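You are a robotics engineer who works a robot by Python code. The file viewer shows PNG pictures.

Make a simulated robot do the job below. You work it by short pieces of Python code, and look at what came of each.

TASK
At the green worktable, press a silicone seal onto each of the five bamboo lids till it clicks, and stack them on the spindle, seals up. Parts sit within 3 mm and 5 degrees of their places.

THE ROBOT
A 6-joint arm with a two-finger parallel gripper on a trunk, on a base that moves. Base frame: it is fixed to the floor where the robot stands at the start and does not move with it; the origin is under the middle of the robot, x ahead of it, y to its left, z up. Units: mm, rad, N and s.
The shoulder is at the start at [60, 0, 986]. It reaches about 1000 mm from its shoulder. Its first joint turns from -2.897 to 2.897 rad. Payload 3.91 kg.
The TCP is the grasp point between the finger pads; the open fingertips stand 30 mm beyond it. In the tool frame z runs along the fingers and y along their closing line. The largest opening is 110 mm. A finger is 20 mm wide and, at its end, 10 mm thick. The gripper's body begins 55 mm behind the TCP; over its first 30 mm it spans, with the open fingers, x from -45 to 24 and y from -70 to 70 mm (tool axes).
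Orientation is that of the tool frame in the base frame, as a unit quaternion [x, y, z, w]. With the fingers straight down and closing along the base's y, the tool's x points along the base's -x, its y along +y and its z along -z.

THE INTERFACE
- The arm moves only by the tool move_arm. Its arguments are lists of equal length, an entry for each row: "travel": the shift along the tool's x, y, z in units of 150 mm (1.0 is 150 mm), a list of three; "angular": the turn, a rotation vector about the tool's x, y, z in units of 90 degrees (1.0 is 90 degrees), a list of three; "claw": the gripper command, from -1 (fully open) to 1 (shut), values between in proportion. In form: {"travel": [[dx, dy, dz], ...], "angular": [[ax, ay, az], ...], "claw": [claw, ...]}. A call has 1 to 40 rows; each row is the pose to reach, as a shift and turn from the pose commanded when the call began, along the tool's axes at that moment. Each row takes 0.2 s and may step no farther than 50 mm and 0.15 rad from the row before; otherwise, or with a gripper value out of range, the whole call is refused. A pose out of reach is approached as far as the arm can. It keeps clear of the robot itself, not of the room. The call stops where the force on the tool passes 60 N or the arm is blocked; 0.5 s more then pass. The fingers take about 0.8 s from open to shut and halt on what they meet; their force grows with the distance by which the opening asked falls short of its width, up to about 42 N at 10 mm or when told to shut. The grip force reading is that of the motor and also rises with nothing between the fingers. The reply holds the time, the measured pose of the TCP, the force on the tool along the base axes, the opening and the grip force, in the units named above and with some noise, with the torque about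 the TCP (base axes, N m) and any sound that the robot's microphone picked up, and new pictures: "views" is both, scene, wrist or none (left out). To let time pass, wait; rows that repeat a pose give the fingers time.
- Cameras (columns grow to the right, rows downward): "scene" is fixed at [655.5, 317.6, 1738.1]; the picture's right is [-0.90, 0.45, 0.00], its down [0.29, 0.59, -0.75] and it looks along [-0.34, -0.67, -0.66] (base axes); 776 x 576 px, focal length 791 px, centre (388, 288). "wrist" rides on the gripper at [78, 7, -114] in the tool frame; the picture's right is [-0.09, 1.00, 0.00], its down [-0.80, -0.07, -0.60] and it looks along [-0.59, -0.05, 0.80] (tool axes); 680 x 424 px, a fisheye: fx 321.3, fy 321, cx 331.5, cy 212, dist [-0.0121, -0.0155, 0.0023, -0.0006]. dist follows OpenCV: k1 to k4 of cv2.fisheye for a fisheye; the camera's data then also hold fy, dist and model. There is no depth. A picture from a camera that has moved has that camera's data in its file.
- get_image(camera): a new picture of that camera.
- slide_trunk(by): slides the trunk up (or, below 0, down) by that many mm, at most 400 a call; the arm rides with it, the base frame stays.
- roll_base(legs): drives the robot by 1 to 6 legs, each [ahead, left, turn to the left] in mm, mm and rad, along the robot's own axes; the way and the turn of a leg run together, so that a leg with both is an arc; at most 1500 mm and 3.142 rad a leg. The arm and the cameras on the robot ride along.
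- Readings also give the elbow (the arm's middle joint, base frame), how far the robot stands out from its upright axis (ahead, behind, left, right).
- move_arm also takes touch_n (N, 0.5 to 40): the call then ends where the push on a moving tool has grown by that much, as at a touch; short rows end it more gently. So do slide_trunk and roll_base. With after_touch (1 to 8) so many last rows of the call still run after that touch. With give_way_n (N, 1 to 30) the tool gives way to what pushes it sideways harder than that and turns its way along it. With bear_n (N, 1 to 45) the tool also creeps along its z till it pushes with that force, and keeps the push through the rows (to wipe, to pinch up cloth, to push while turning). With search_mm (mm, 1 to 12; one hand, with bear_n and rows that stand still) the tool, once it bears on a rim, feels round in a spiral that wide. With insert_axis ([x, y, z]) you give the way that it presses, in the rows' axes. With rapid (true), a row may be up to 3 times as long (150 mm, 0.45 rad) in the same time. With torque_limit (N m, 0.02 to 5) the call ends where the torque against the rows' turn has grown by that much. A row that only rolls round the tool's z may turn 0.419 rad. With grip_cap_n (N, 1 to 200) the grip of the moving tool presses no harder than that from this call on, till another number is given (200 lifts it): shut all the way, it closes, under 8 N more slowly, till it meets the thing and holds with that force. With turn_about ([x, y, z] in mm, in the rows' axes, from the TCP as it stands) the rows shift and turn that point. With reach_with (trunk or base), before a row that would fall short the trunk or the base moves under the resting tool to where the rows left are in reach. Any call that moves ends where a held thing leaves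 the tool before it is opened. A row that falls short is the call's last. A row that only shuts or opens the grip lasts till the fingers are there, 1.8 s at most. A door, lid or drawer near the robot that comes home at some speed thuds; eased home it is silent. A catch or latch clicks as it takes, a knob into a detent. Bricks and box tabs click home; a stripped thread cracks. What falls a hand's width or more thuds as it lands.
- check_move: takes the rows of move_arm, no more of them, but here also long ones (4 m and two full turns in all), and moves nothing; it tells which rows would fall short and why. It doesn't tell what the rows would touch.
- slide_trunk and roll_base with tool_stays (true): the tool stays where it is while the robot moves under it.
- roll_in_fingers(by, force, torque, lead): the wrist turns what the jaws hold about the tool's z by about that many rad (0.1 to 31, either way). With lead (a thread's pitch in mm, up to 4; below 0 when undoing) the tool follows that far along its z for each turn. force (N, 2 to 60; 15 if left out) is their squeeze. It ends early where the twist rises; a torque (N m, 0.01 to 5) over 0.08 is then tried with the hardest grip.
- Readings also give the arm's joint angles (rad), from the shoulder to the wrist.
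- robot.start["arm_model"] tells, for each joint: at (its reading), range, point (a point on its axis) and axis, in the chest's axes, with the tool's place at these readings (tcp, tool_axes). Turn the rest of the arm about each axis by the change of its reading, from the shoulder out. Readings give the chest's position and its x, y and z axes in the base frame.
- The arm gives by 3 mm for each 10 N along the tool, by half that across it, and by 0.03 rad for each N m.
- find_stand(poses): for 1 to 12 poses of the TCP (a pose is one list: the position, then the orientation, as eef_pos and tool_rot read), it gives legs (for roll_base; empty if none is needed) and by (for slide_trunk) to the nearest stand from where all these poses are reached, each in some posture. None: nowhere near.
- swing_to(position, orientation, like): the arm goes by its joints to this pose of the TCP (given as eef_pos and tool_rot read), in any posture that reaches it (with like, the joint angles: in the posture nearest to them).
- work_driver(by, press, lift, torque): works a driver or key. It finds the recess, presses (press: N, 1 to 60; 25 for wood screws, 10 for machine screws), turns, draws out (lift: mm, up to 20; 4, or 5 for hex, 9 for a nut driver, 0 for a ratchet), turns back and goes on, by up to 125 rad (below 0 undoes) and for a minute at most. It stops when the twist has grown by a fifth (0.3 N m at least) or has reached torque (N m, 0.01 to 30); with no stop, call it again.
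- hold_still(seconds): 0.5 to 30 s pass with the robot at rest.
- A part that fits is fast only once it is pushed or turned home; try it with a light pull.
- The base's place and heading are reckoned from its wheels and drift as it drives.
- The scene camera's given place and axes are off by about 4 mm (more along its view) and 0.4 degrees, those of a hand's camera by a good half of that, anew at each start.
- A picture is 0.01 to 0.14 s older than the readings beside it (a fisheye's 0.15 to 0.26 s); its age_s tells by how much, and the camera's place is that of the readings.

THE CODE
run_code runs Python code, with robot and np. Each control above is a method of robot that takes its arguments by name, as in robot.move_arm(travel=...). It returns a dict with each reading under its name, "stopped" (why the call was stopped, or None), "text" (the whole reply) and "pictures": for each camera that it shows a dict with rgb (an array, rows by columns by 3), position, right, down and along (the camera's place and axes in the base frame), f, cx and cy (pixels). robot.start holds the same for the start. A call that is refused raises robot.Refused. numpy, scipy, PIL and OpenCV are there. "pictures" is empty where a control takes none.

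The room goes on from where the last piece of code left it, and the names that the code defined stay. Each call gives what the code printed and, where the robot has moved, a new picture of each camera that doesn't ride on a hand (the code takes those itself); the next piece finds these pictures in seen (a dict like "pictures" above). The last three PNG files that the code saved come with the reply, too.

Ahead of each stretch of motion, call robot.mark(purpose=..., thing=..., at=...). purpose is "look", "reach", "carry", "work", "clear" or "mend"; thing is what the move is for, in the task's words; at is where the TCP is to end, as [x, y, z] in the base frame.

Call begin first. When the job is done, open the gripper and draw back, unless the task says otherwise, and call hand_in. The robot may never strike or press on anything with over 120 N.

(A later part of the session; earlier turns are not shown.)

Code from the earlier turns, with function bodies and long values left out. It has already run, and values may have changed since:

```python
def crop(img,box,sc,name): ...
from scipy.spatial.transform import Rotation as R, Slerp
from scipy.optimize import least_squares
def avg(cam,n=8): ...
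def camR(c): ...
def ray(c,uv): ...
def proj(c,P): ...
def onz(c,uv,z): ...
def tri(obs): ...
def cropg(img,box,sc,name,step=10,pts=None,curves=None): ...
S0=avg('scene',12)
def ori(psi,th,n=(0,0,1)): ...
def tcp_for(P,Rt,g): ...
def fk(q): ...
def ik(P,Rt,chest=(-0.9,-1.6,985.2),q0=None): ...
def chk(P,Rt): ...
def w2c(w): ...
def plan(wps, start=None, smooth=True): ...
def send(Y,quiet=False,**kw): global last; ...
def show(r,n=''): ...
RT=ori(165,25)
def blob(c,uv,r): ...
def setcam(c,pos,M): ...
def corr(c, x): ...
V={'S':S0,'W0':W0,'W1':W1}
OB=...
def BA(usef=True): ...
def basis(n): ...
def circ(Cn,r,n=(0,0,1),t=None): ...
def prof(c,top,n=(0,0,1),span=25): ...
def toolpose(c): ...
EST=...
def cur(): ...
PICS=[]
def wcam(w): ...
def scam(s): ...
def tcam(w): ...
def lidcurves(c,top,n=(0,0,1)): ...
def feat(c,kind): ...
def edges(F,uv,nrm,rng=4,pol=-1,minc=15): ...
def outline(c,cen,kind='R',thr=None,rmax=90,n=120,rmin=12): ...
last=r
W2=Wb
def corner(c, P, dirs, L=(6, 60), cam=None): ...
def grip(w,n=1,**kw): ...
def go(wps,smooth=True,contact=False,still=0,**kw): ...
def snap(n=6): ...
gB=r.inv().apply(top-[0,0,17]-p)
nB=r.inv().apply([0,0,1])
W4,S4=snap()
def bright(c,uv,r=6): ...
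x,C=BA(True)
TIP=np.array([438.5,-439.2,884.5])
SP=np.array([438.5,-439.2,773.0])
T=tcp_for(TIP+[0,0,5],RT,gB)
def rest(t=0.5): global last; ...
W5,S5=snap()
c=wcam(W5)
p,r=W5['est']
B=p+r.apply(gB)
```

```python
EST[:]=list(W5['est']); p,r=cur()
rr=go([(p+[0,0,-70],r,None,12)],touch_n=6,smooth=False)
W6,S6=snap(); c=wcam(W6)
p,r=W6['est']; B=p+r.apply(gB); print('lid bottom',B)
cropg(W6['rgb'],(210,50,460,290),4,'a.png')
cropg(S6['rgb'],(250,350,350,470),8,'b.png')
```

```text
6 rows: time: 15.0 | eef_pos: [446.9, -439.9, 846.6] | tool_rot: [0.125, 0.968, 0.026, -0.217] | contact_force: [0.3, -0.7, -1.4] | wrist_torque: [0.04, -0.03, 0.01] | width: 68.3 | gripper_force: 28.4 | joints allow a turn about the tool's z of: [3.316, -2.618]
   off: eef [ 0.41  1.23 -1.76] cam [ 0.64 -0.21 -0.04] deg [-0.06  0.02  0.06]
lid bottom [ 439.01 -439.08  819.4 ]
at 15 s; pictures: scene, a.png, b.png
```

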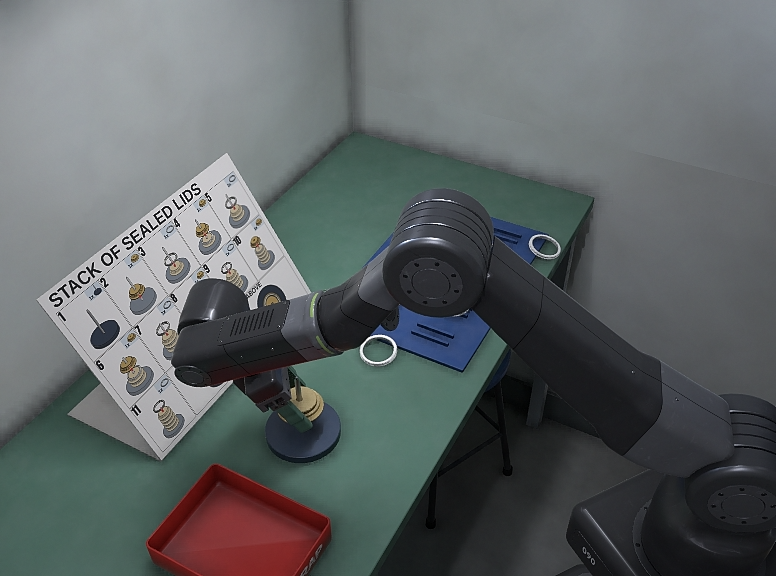

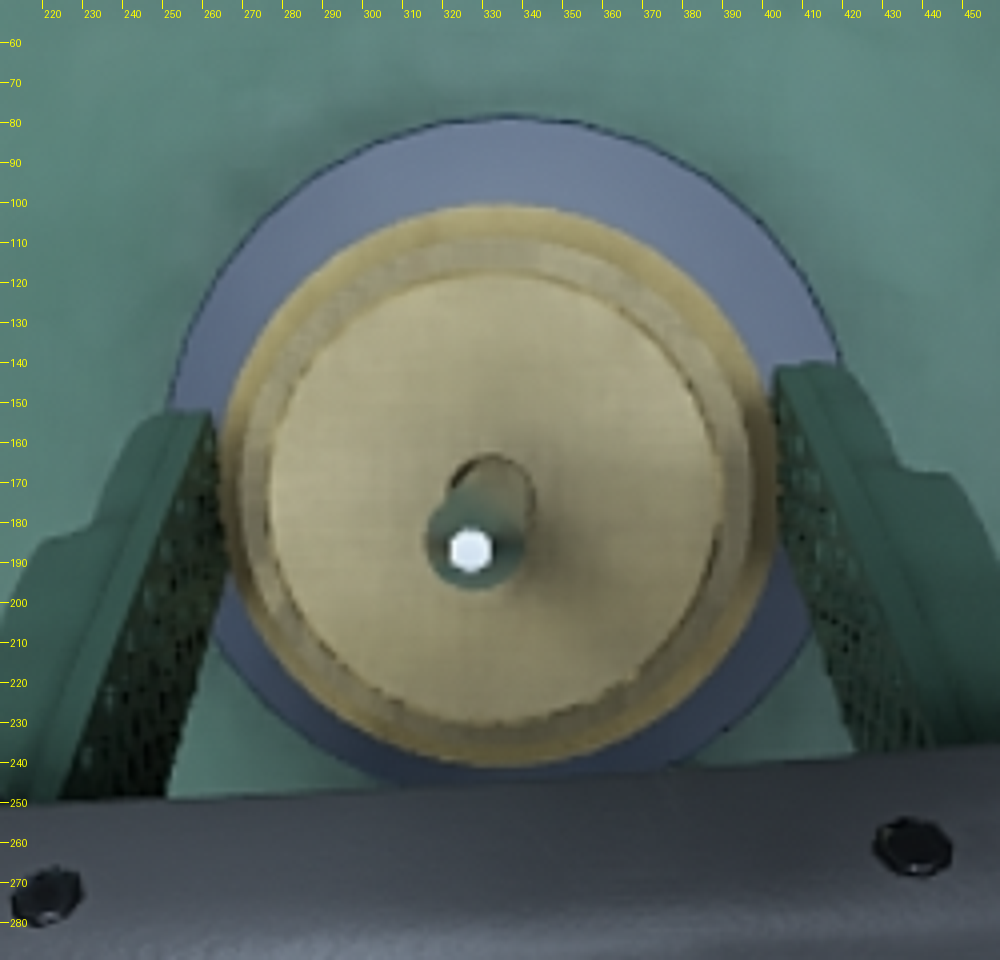

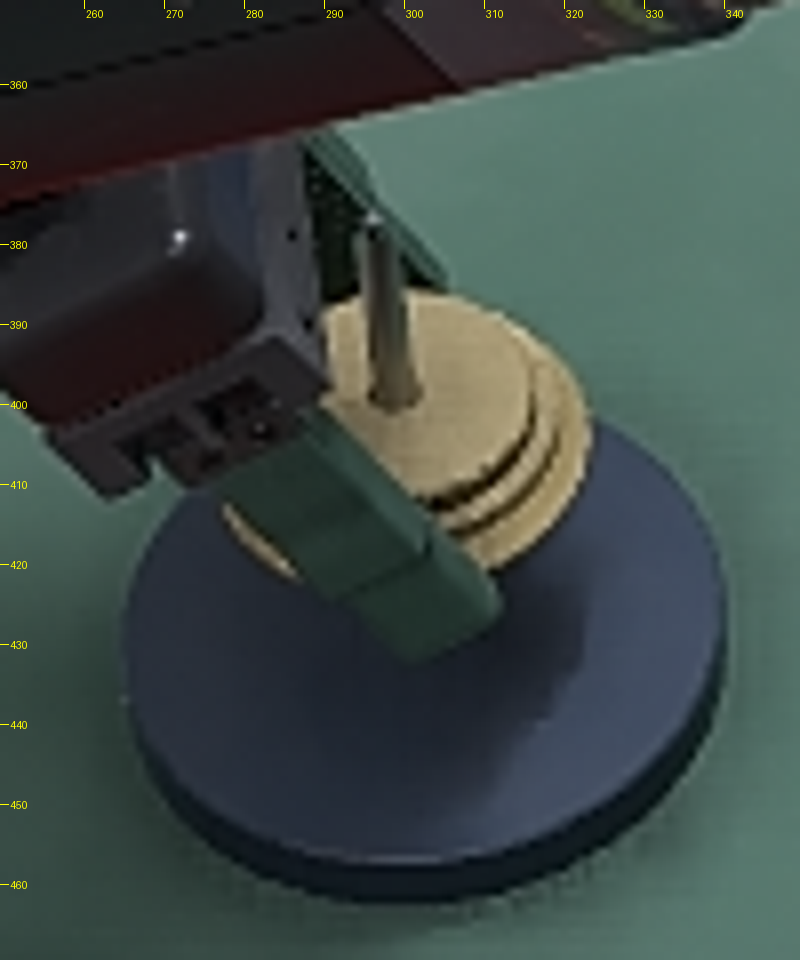

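```python
p,r=cur()
rr=go([(p+[0,0,-38],r,None,12),(p+[0,0,-48],r,None,2)],touch_n=4,smooth=False)
W7,S7=snap(); c=wcam(W7)
p,r=W7['est']; B=p+r.apply(gB); print('lid bottom',B,'corner',p+r.apply([-10,0,30]))
cropg(W7['rgb'],(210,50,460,290),4,'a.png')
cropg(S7['rgb'],(250,350,350,470),8,'b.png')
```

```text
9 rows: time: 17.7 | eef_pos: [446.2, -440.0, 807.7] | tool_rot: [0.126, 0.968, 0.026, -0.217] | contact_force: [-0.1, -0.2, 0.7] | wrist_torque: [0.03, -0.01, -0.02] | width: 68.3 | gripper_force: 28.4 | joints allow a turn about the tool's z of: [3.316, -2.618] | stopped in row 7: the force on the tool changed by as much as was asked; the commanded pose now lies on the row's line, as far along as the tool got
   off: eef [-0.82  0.62  8.24] cam [-1.15 -1.91  9.15] deg [ 0.02 -0.01 -0.11]
lid bottom [ 438.04 -439.7   780.1 ] corner [ 442.36 -440.41  776.76]
at 18 s; pictures: scene, a.png, b.png
```

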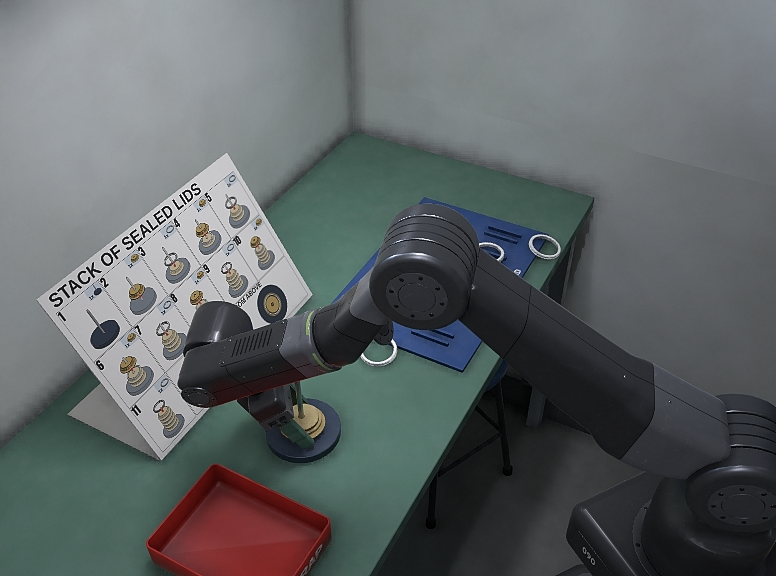

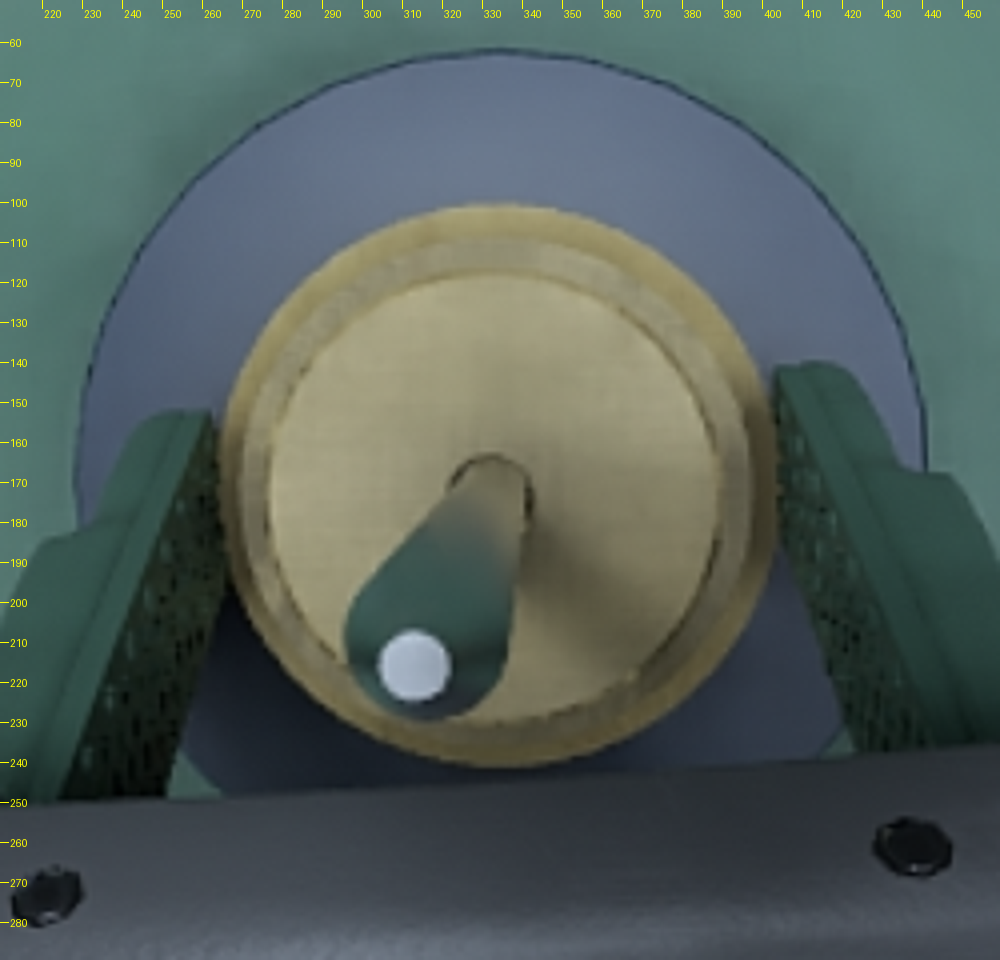

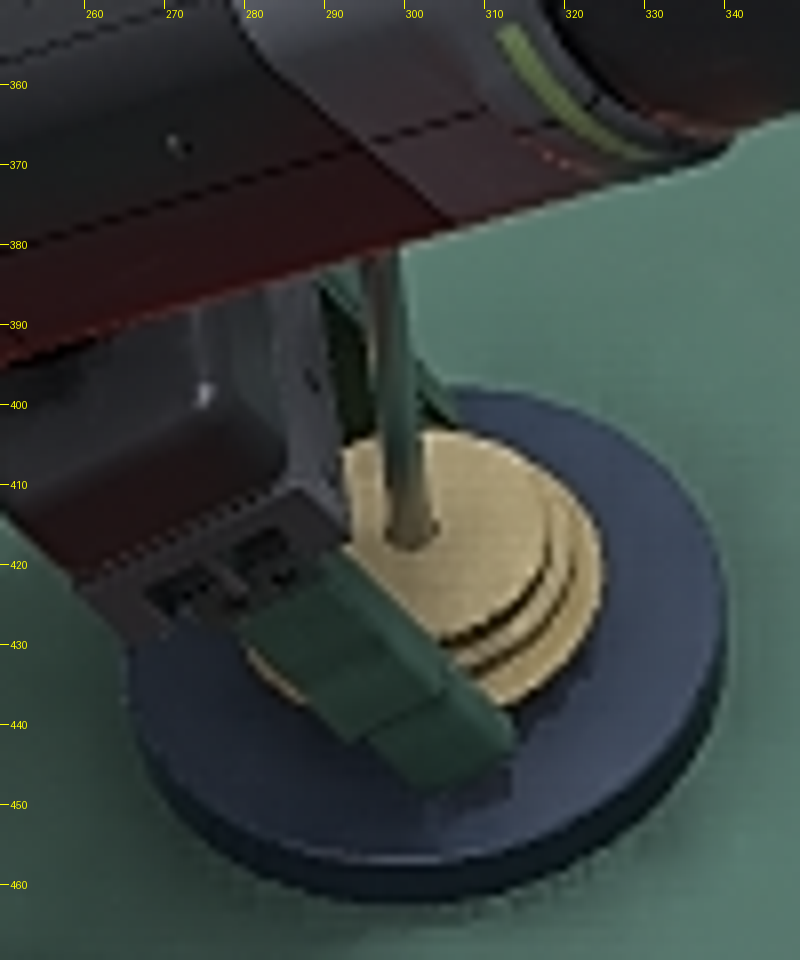

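```python
p,r=cur()
robot.mark(purpose='clear',thing='first bamboo lid',at=(p+[0,0,120]).tolist())
grip(84)
W8,S8=snap(); c=wcam(W8)
print(W8['est'][0])
cropg(W8['rgb'],(210,50,460,290),4,'a.png',curves=lidcurves(c,SP+[0,0,17]))
cropg(S8['rgb'],(250,350,350,470),8,'b.png')
```

```text
1 rows: time: 18.5 | eef_pos: [446.1, -439.9, 807.8] | tool_rot: [0.126, 0.968, 0.025, -0.214] | contact_force: [0.2, 0.1, 0.3] | mean force: [0.06, -0.38, 0.16] | wrist_torque: [-0.01, 0.03, 0.0] | width: 84.2 | gripper_force: 0.2 | joints allow a turn about the tool's z of: [3.316, -2.618]
[ 447.2  -440.07  807.25]
at 19 s; pictures: scene, a.png, b.png
```

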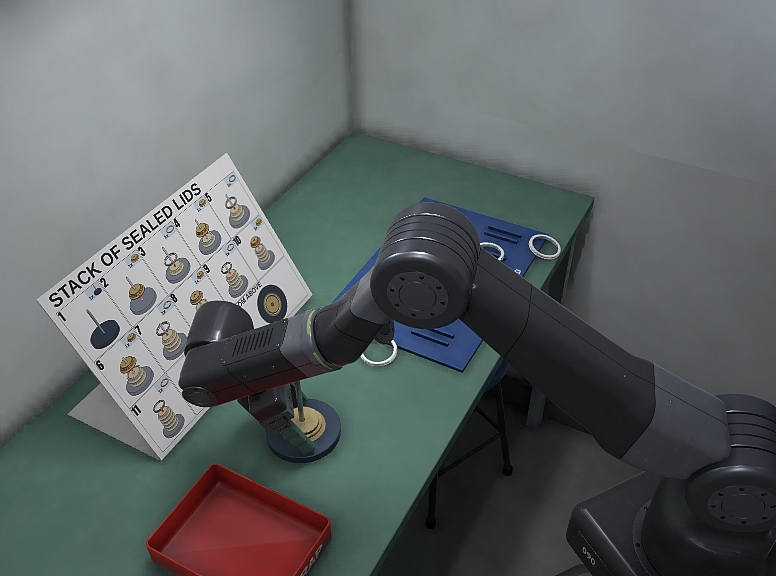

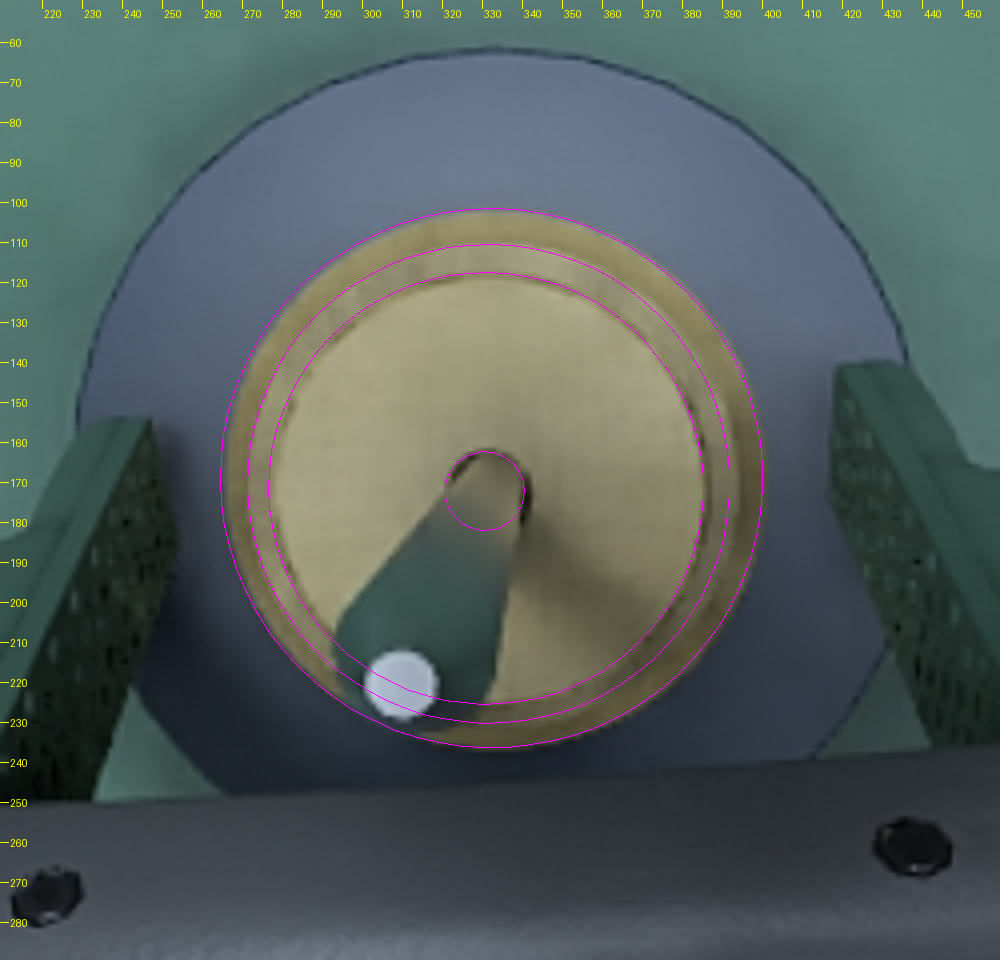

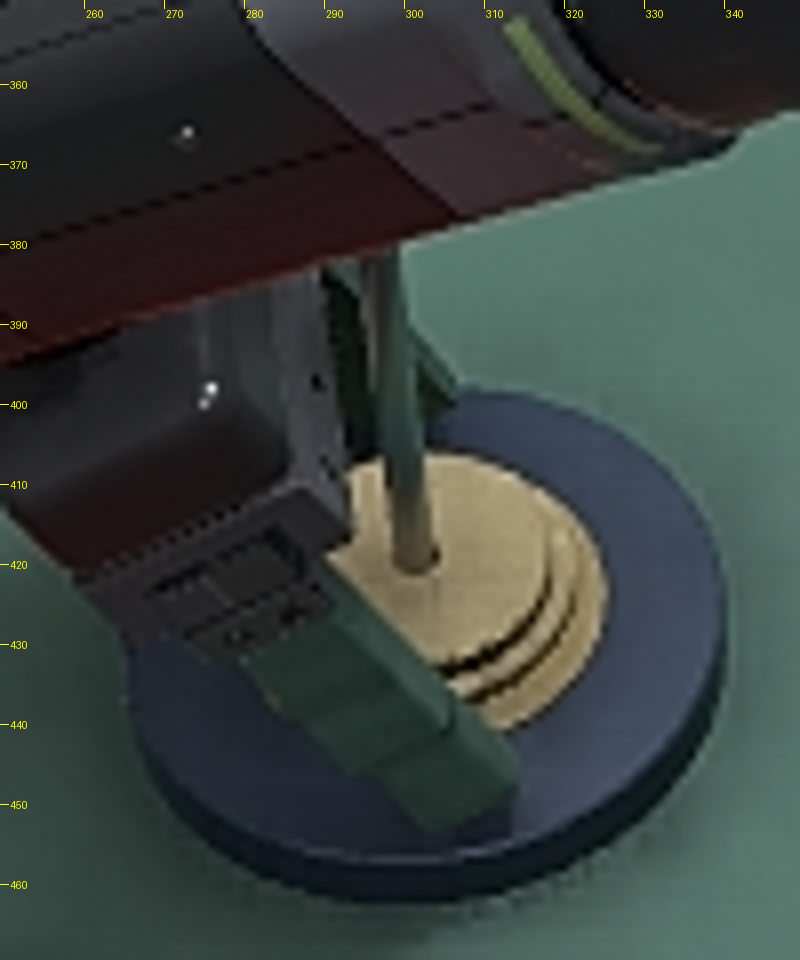

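```python
def nrm(a): n=np.array([a[0],a[1],1.]); return n/np.linalg.norm(n)
def rad(c,D,top,n,d):
    t=((top-n*d-c['position'])@n)/(D@n); return np.linalg.norm(c['position']+D*t[:,None]-(top-n*d),axis=1)
def sil(c,top,n,circles,inner=False,N=90):
    # model outline points with outward normals (pixels)
    t=np.linspace(0,2*np.pi,N,endpoint=False); U=[];Nn=[]
    for r,d in circles:
        uv=proj(c,circ(top-n*d,r,n,t)); tg=proj(c,circ(top-n*d,r,n,t+.01))-uv; tg/=np.linalg.norm(tg,axis=1)[:,None]
        nr=np.stack([tg[:,1],-tg[:,0]],1); nr*=np.sign(((proj(c,circ(top-n*d,r+1,n,t))-uv)*nr).sum(1))[:,None]
        D=ray(c,uv); e=np.array([rad(c,D,top,n,d2)-r2 for r2,d2 in circles])
        k=(e.max(0)<.02) if inner else (e.min(0)>-.02)
        U.append(uv[k]);Nn.append(nr[k])
    return np.vstack(U),np.vstack(Nn)
RS=dict(ro=32.3,ri=25.6,d1=1.5,d2=5.5,H=7.)
def ringpts(c,top,n,rng):
    F=feat(c,'R'); out=[]
    for inner in (False,True):
        uv,nr=sil(c,top,n,[(RS['ri'],0),(RS['ri'],RS['H'])] if inner else [(RS['ro'],RS['d1']),(RS['ro'],RS['d2'])],inner)
        if inner:  # top inner edge all the way round (the inner wall is dark)
            uv,nr=sil(c,top,n,[(RS['ri'],0)],True)
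        E,ok=edges(F,uv,nr,rng,1 if inner else -1,18)
        if c.get('model')=='fisheye': ok&=~((E[:,1]>250-(E[:,0]-141)*.062)&(E[:,0]>115)&(E[:,0]<560))
        out.append(E[ok])
    return out
def ringres(c,Do,Di,top,n,s):
    k=c['f']/np.linalg.norm(top-c['position'])
    eo=np.min([rad(c,Do,top,n,d) for d in np.linspace(s['d1'],s['d2'],3)],0)-s['ro']; ei=rad(c,Di,top,n,0)-s['ri']
    return eo*k,ei*k
def fitring(cs,top,a=(0,0),rngs=(5,3,2),wa=0,wz=0,pr=True):
    x=np.r_[top,a].astype(float); x0=x.copy()
    for rng in rngs:
        Ds=[[ray(c,e) if len(e) else np.zeros((0,3)) for e in ringpts(c,x[:3],nrm(x[3:]),rng)] for c in cs]
        f=lambda x:np.concatenate([np.concatenate(ringres(c,Do,Di,x[:3],nrm(x[3:]),RS)) for c,(Do,Di) in zip(cs,Ds)]+[np.repeat(wa*(x[3:]-x0[3:]),50),np.repeat(wz*(x[2]-x0[2]),50)])
        s=least_squares(f,x,loss='cauchy',f_scale=.4,x_scale=[1,1,1,.02,.02]); x=s.x
    n=nrm(x[3:])
    if pr: print('ring',x[:3],'tilt %.1f az %.0f'%(np.degrees(np.arccos(n[2])),np.degrees(np.arctan2(n[1],n[0]))),'med %.2f'%np.median(abs(s.fun[:-150])),len(s.fun)-150)
    return x[:3],n
def ringcurves(c,top,n): return [proj(c,circ(top-n*d,r,n)) for r,d in [(RS['ri'],0),(RS['ro'],RS['d1']),(RS['ro'],RS['d2'])]]
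RG={}
for k,uv,z,vs in [('r4',(451.9,301.4),778,['S','W0','W1','W2']),('r3',(470.1,276),778,['S','W0']),('r2',(487.3,252.2),778,['S','W0']),('r5',(378,348.8),769,['S','W0','W2','W4']),('r1',(544.3,245),772,['S','W0'])]:
    print(k,end=' '); RG[k]=fitring([C[v] for v in vs],onz(C['S'],uv,z)[0],rngs=(3,3,2,2))
# shape from r4 and r5 in the wrist views
sets=[('r4',['W0','W1','W2']),('r5',['W0','W1','W2'])]
Ds=[[(C[v],)+tuple(ray(C[v],e) for e in ringpts(C[v],*RG[k],2)) for v in vs] for k,vs in sets]
def f(y):
    s=dict(ro=y[0],ri=y[1],d1=y[2],d2=y[3])
    return np.concatenate([np.concatenate(ringres(c,Do,Di,y[4+5*i:7+5*i],nrm(y[7+5*i:9+5*i]),s)) for i in range(2) for c,Do,Di in Ds[i]])
s=least_squares(f,np.r_[32.3,25.6,1.5,5.5,RG['r4'][0],RG['r4'][1][:2],RG['r5'][0],RG['r5'][1][:2]],loss='cauchy',f_scale=.3); print(s.x)
# rail height from W2
Pb=onz(C['W2'],(0,0),765)
cropg(S0['rgb'],(350,220,575,375),6,'a.png',curves=sum([ringcurves(C['S'],*RG[k]) for k in RG],[]))
cropg(W2['rgb'],(360,0,600,260),5,'b.png',curves=sum([ringcurves(C['W2'],*RG[k]) for k in ['r4','r5']],[]))
```

```text
r4 ring [  95.73 -575.03  780.3 ] tilt 1.6 az 84 med 0.31 493
r3 ring [  30.44 -621.28  780.05] tilt 1.1 az 89 med 0.25 360
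r2 ring [ -34.47 -666.93  780.58] tilt 0.8 az 65 med 0.27 365
r5 ring [ 259.96 -539.89  768.15] tilt 6.8 az 38 med 0.35 476
r1 ring [-152.96 -642.81  771.86] tilt 12.8 az 121 med 0.24 225
[  31.55   26.16    0.23    5.56   95.76 -575.62  779.93   -0.      0.
  260.12 -540.1   768.23    0.12    0.08]
at 19 s; pictures: a.png, b.png
```

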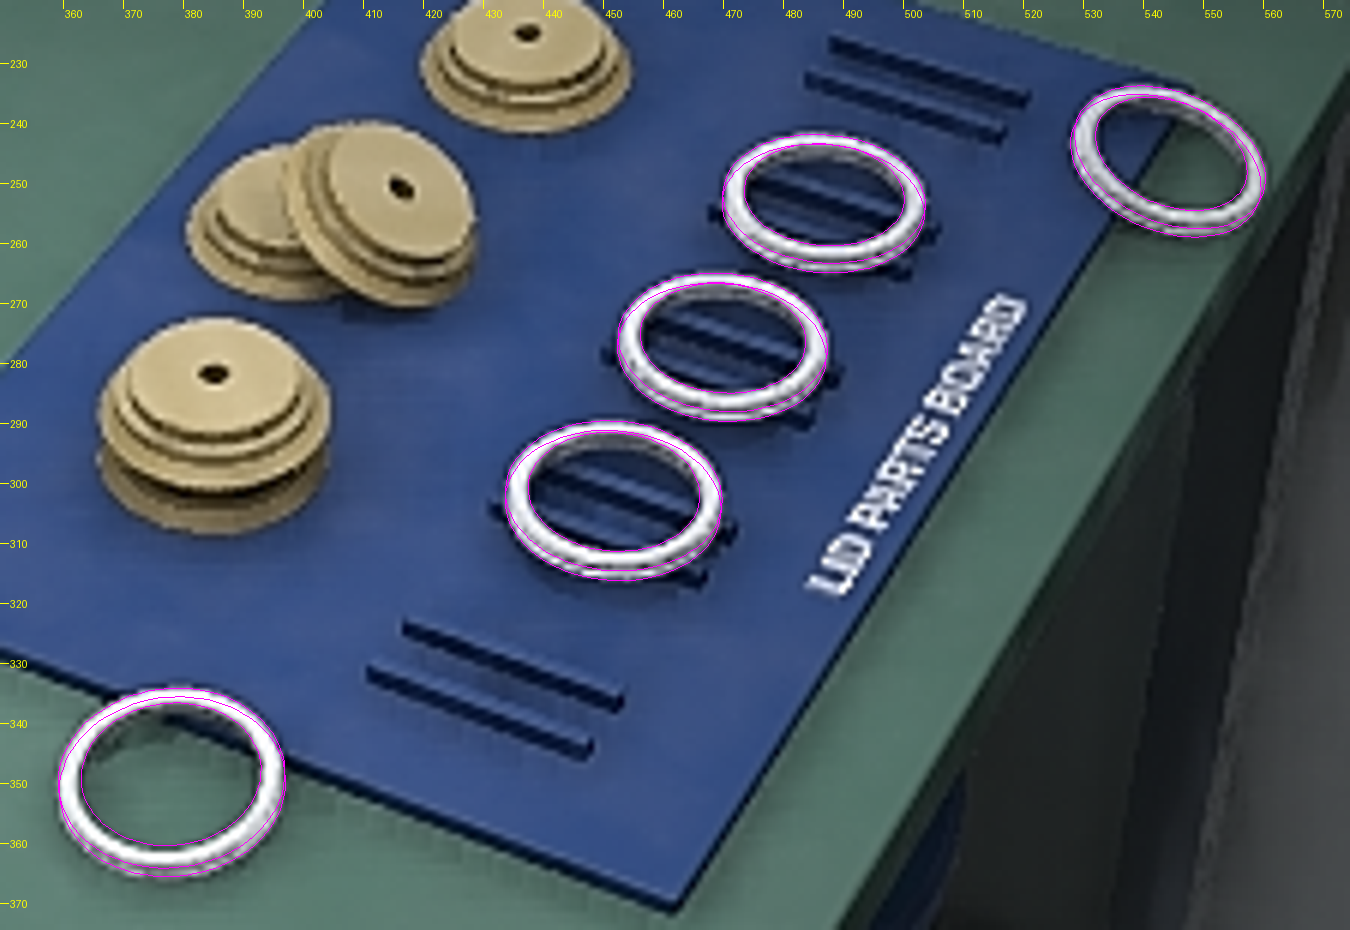

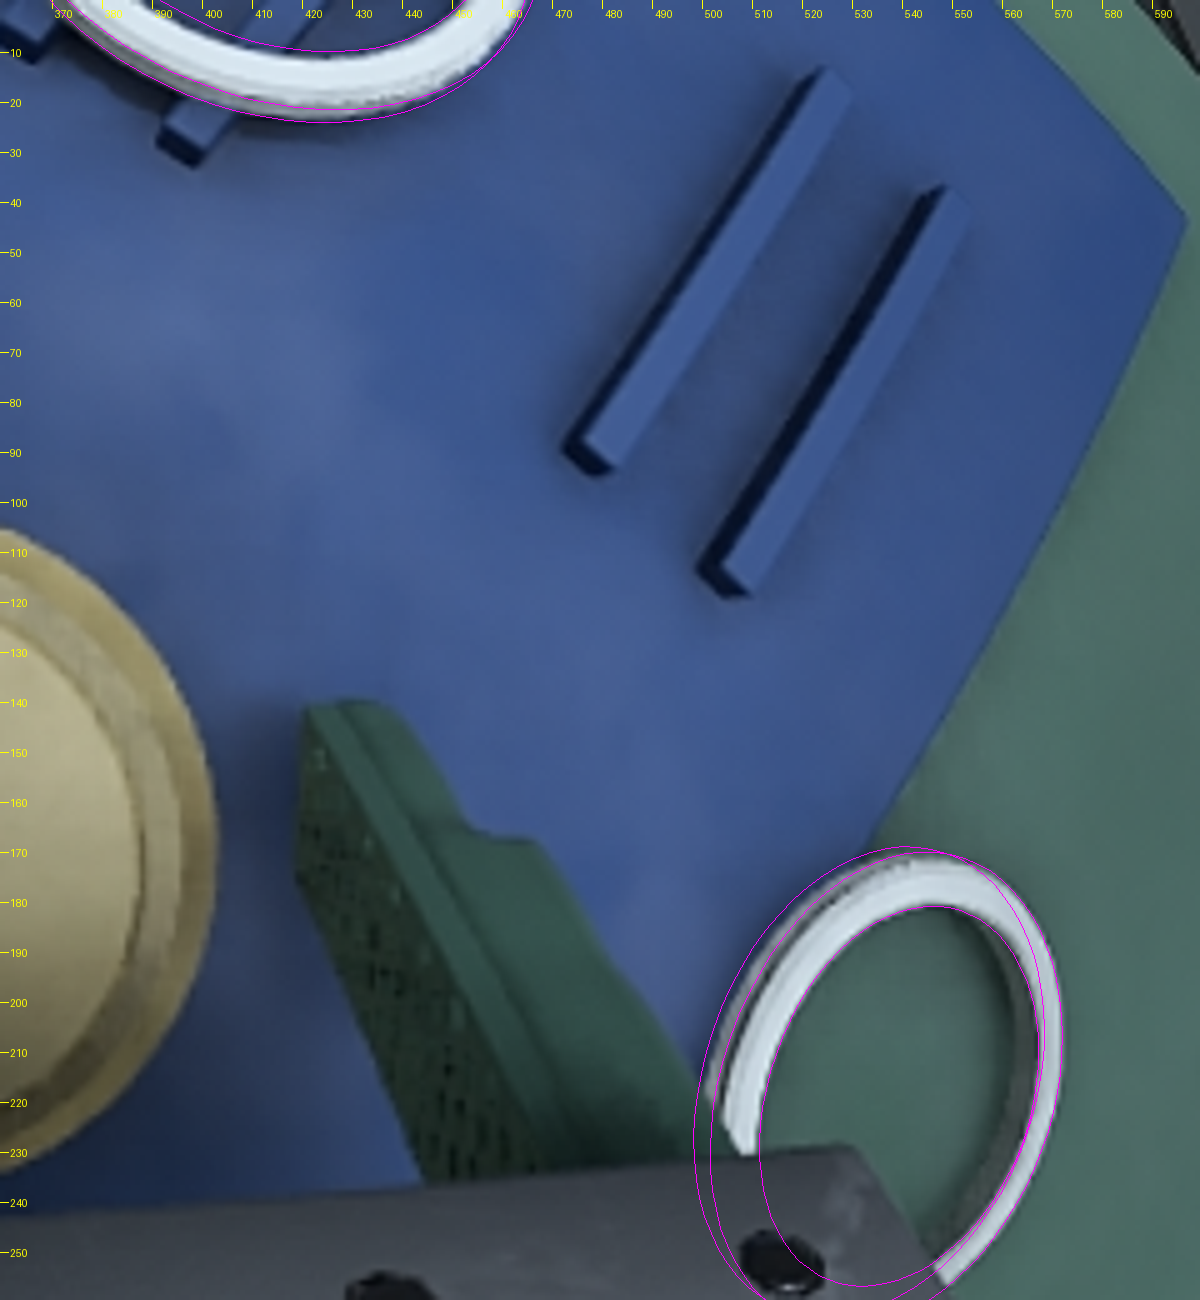

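```python
RS.update(ro=31.6,ri=26.15,d1=.4,d2=5.6,H=6.5)
def go(wps,smooth=True,contact=False,still=0,**kw):
    Y=plan(wps,None,smooth)
    if still: Y=np.vstack([Y]+[Y[-1:]]*still)
    r=send(Y,**kw)
    c=robot.get_image(camera='wrist')['pictures']['wrist']; pc,rc=toolpose(c)
    pm=(np.array(r['eef_pos'])+pc)/2; rm=R.concatenate([R.from_quat(r['tool_rot']),rc]).mean()
    pt,rt=np.array(wps[-1][0],float),wps[-1][1]
    print('   off: eef',np.array(r['eef_pos'])-pt,'cam',pc-pt,'deg',np.degrees((rm*rt.inv()).as_rotvec()))
    if r['stopped']: EST[:]=[pm,rm]
    elif contact: EST[:]=[pt,rt]
    else: EST[:]=[.5*pm+.5*pt,R.concatenate([rm,rt]).mean()]
    return r
def snap(n=6):
    w=avg('wrist',n); s=avg('scene',n); w['r']=last; w['est']=cur(); PICS.append((w,s)); return w,s
Z=np.array([0,0,1.])
gR=np.array([-3.35,0,28.8])   # seal's mid-height centre in the tool
R4=np.array([95.8,-575.6,780.0])
p,r=cur(); T=tcp_for(R4-3.3*Z,RT,gR)
go([(p+112*Z,RT,None,35)]) if False else None
robot.mark(purpose='reach',thing='first silicone seal',at=T.tolist())
go([(p+122*Z,RT,None,35),(p+(T-p)*[.25,.25,0]+122*Z,RT,80,42),(T+60*Z,RT,80,45),(T+20*Z,RT,80,25)],still=2)
W9,S9=snap(); c=wcam(W9)
top,n=fitring([c],R4)
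cropg(W9['rgb'],(150,0,480,250),4,'a.png',curves=ringcurves(c,top,n))
cropg(S9['rgb'],(250,350,350,470),8,'b.png')
```

```text
18 rows: time: 22.8 | eef_pos: [104.6, -576.2, 820.7] | tool_rot: [0.13, 0.969, 0.031, -0.21] | contact_force: [-0.2, -0.3, 0.0] | mean force: [-0.04, -0.08, -0.05] | wrist_torque: [-0.01, 0.01, -0.04] | width: 81.4 | gripper_force: 0.0 | joints allow a turn about the tool's z of: [3.665, -2.094]
   off: eef [-0.02  1.76 -3.52] cam [ 1.26  0.91 -1.91] deg [ 0.17 -0.47 -0.32]
ring [  95.45 -576.21  781.77] tilt 2.2 az -23 med 0.23 167
at 23 s; pictures: scene, a.png, b.png
```

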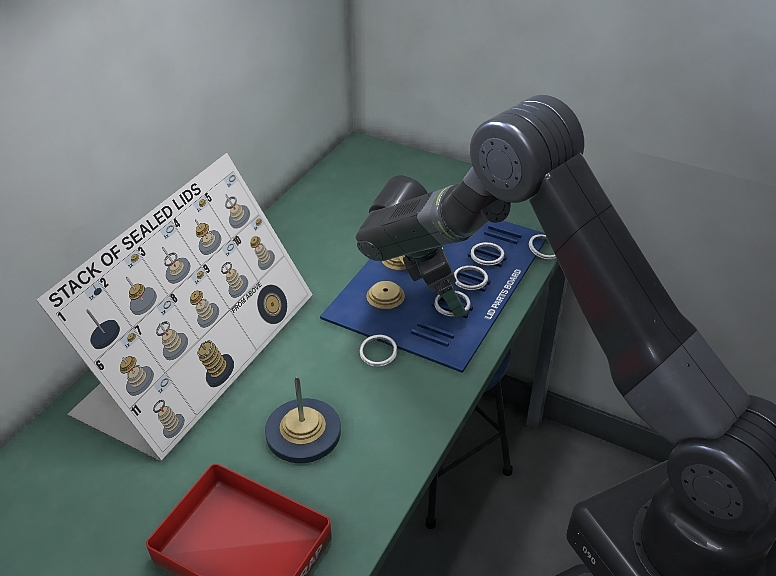

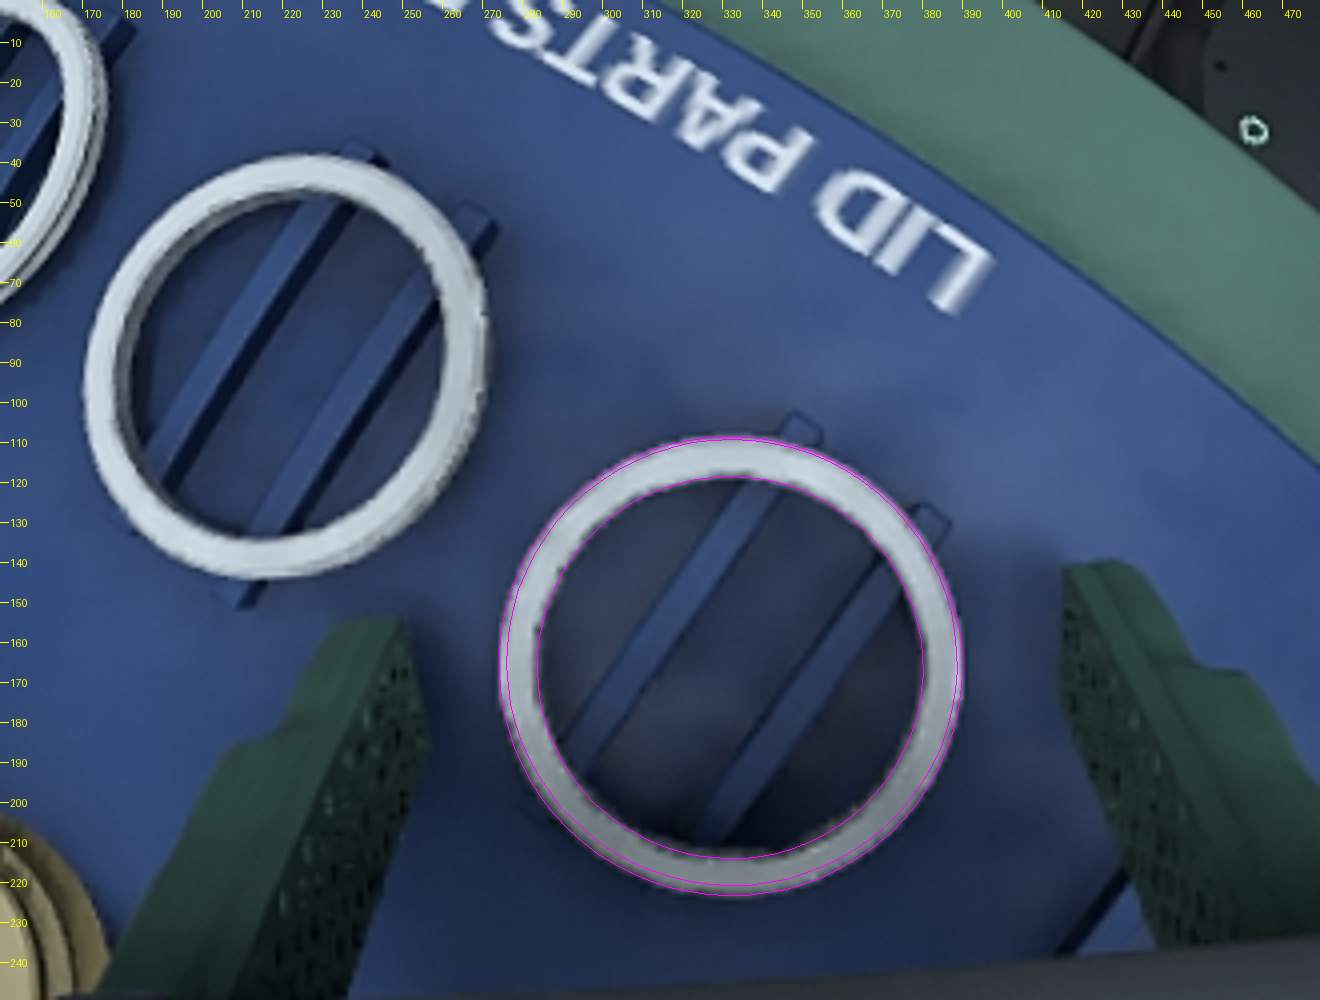

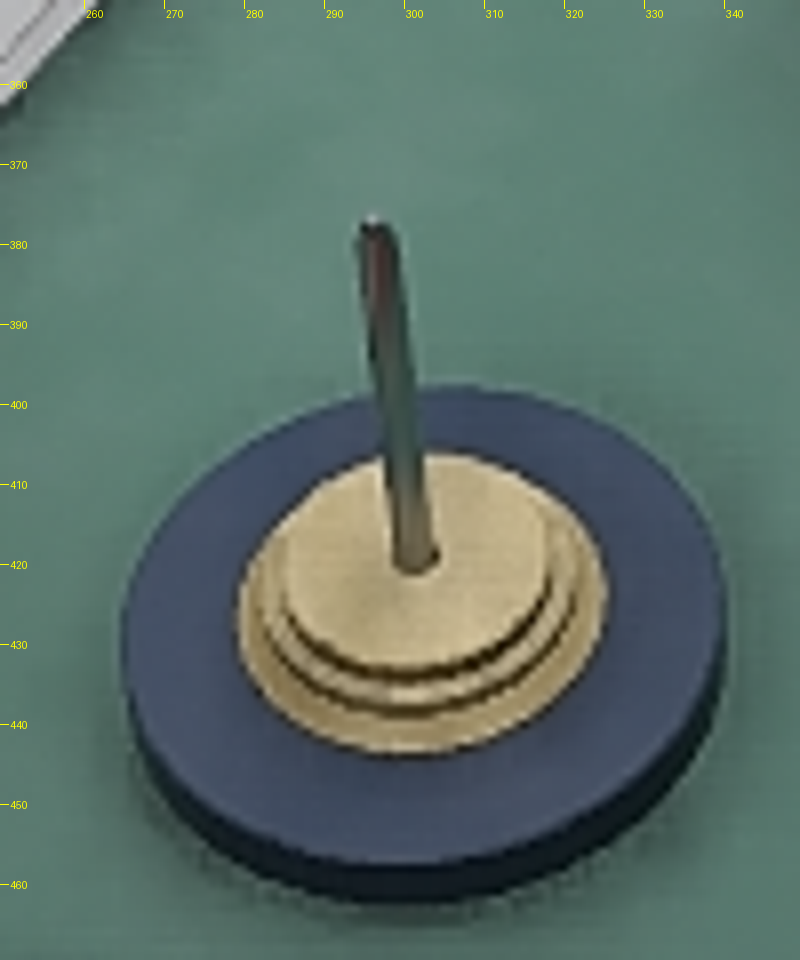

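```python
top,n=fitring([c],R4,wa=100)
p,r=cur(); T=tcp_for(top-3.5*Z,RT,gR)
go([(T,RT,72,10)])
grip(0,grip_cap_n=200)
W10,S10=snap(); c=wcam(W10)
top2,n2=fitring([c],top,wa=100); top3,n3=fitring([c],top)
p,r=cur(); print(r.inv().apply(top2-3.3*Z-p))
cropg(W10['rgb'],(210,70,460,250),5,'a.png',curves=ringcurves(c,top2,n2))
cropg(S10['rgb'],(410,260,500,340),10,'b.png')
```

```text
ring [  95.28 -576.16  781.5 ] tilt 0.0 az -36 med 0.24 166
4 rows: time: 23.9 | eef_pos: [103.4, -576.7, 803.7] | tool_rot: [0.131, 0.968, 0.028, -0.213] | contact_force: [-0.7, 0.7, 0.1] | wrist_torque: [0.01, -0.04, -0.03] | width: 73.1 | gripper_force: 0.0 | joints allow a turn about the tool's z of: [3.665, -2.094]
   off: eef [-0.7   1.82 -1.81] cam [ 1.34  0.72 -1.81] deg [-0.13 -0.17 -0.31]
1 rows: time: 25.1 | eef_pos: [103.5, -577.2, 803.8] | tool_rot: [0.127, 0.969, 0.026, -0.213] | contact_force: [0.2, -0.8, 1.8] | mean force: [0.23, -0.6, 1.14] | wrist_torque: [-0.05, 0.03, -0.02] | width: 62.3 | gripper_force: 41.5 | joints allow a turn about the tool's z of: [3.665, -2.094]
ring [  95.08 -575.48  781.21] tilt 0.0 az -142 med 0.15 150
ring [  95.06 -575.5   781.23] tilt 0.3 az -129 med 0.20 152
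[-2.63 -0.06 28.21]
at 25 s; pictures: scene, a.png, b.png
```

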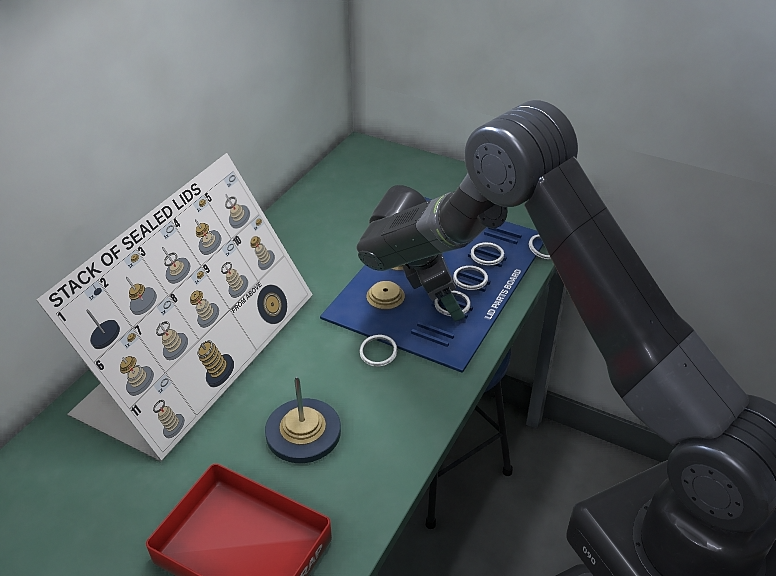

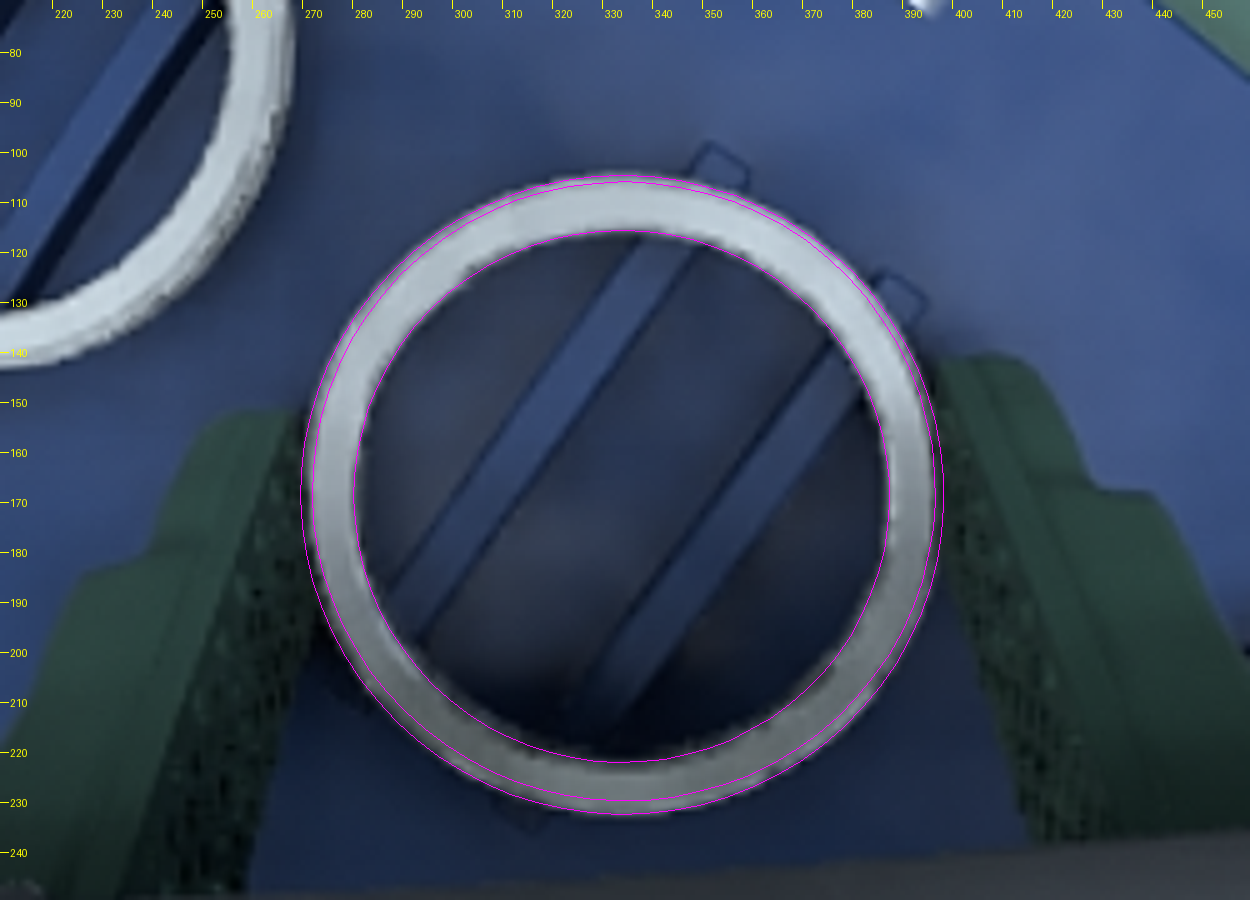

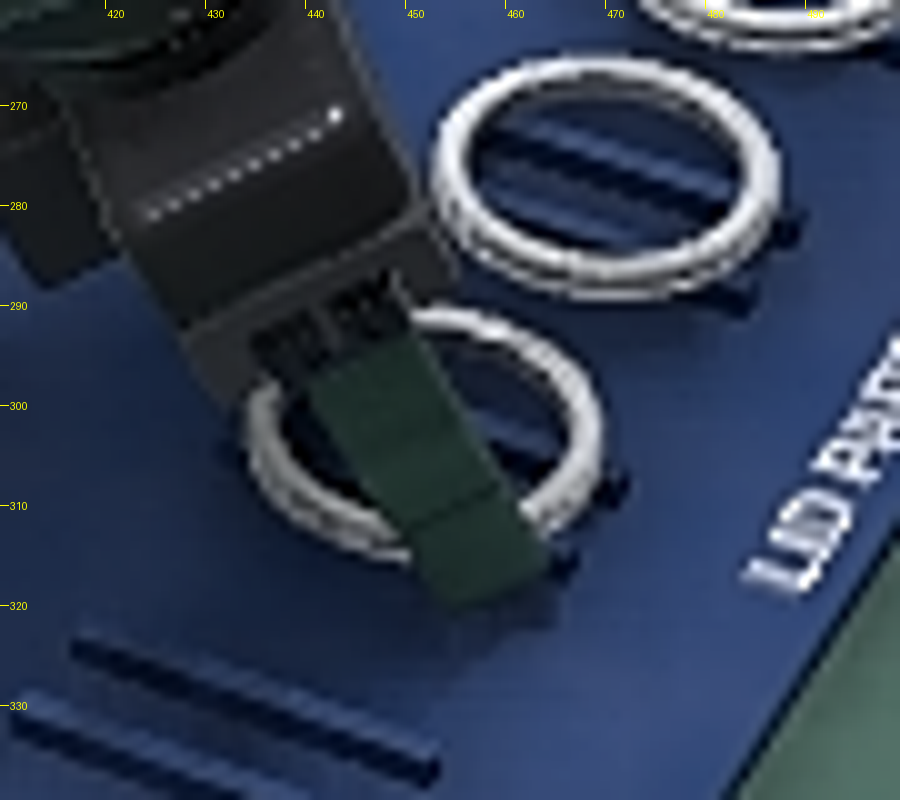

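```python
p,r=cur(); gT=r.inv().apply(top2-p)   # seal's top centre in the tool
LT=SP+17*Z
robot.mark(purpose='carry',thing='first silicone seal onto the first lid',at=tcp_for(LT+6.5*Z,RT,gT).tolist())
Th=tcp_for(TIP+32*Z,RT,gT); T=tcp_for(LT+(6.5+9)*Z,RT,gT)
go([(p+30*Z,RT,None,20),(p+(Th-p)*[.6,.6,1],RT,None,45),(Th,RT,None,36),(Th-40*Z,RT,None,22),(T,RT,None,22)],still=2)
W11,S11=snap(); c=wcam(W11); p,r=cur()
cropg(W11['rgb'],(230,70,440,250),6,'a.png')
cropg(W11['rgb'],(230,70,440,250),6,'c.png',curves=ringcurves(c,p+r.apply(gT),Z)[:2]+lidcurves(c,LT))
cropg(S11['rgb'],(250,350,350,470),8,'b.png')
```

```text
21 rows: time: 29.8 | eef_pos: [447.0, -440.9, 828.0] | tool_rot: [0.127, 0.969, 0.027, -0.212] | contact_force: [-0.2, 0.0, 0.2] | mean force: [-0.24, 0.02, -0.3] | wrist_torque: [0.03, 0.0, 0.02] | width: 62.3 | gripper_force: 42.3 | joints allow a turn about the tool's z of: [3.316, -2.618]
   off: eef [-0.72  0.71 -0.88] cam [-0.52  0.21 -2.54] deg [-0.11 -0.17  0.13]
at 30 s; pictures: scene, a.png, c.png, b.png
```

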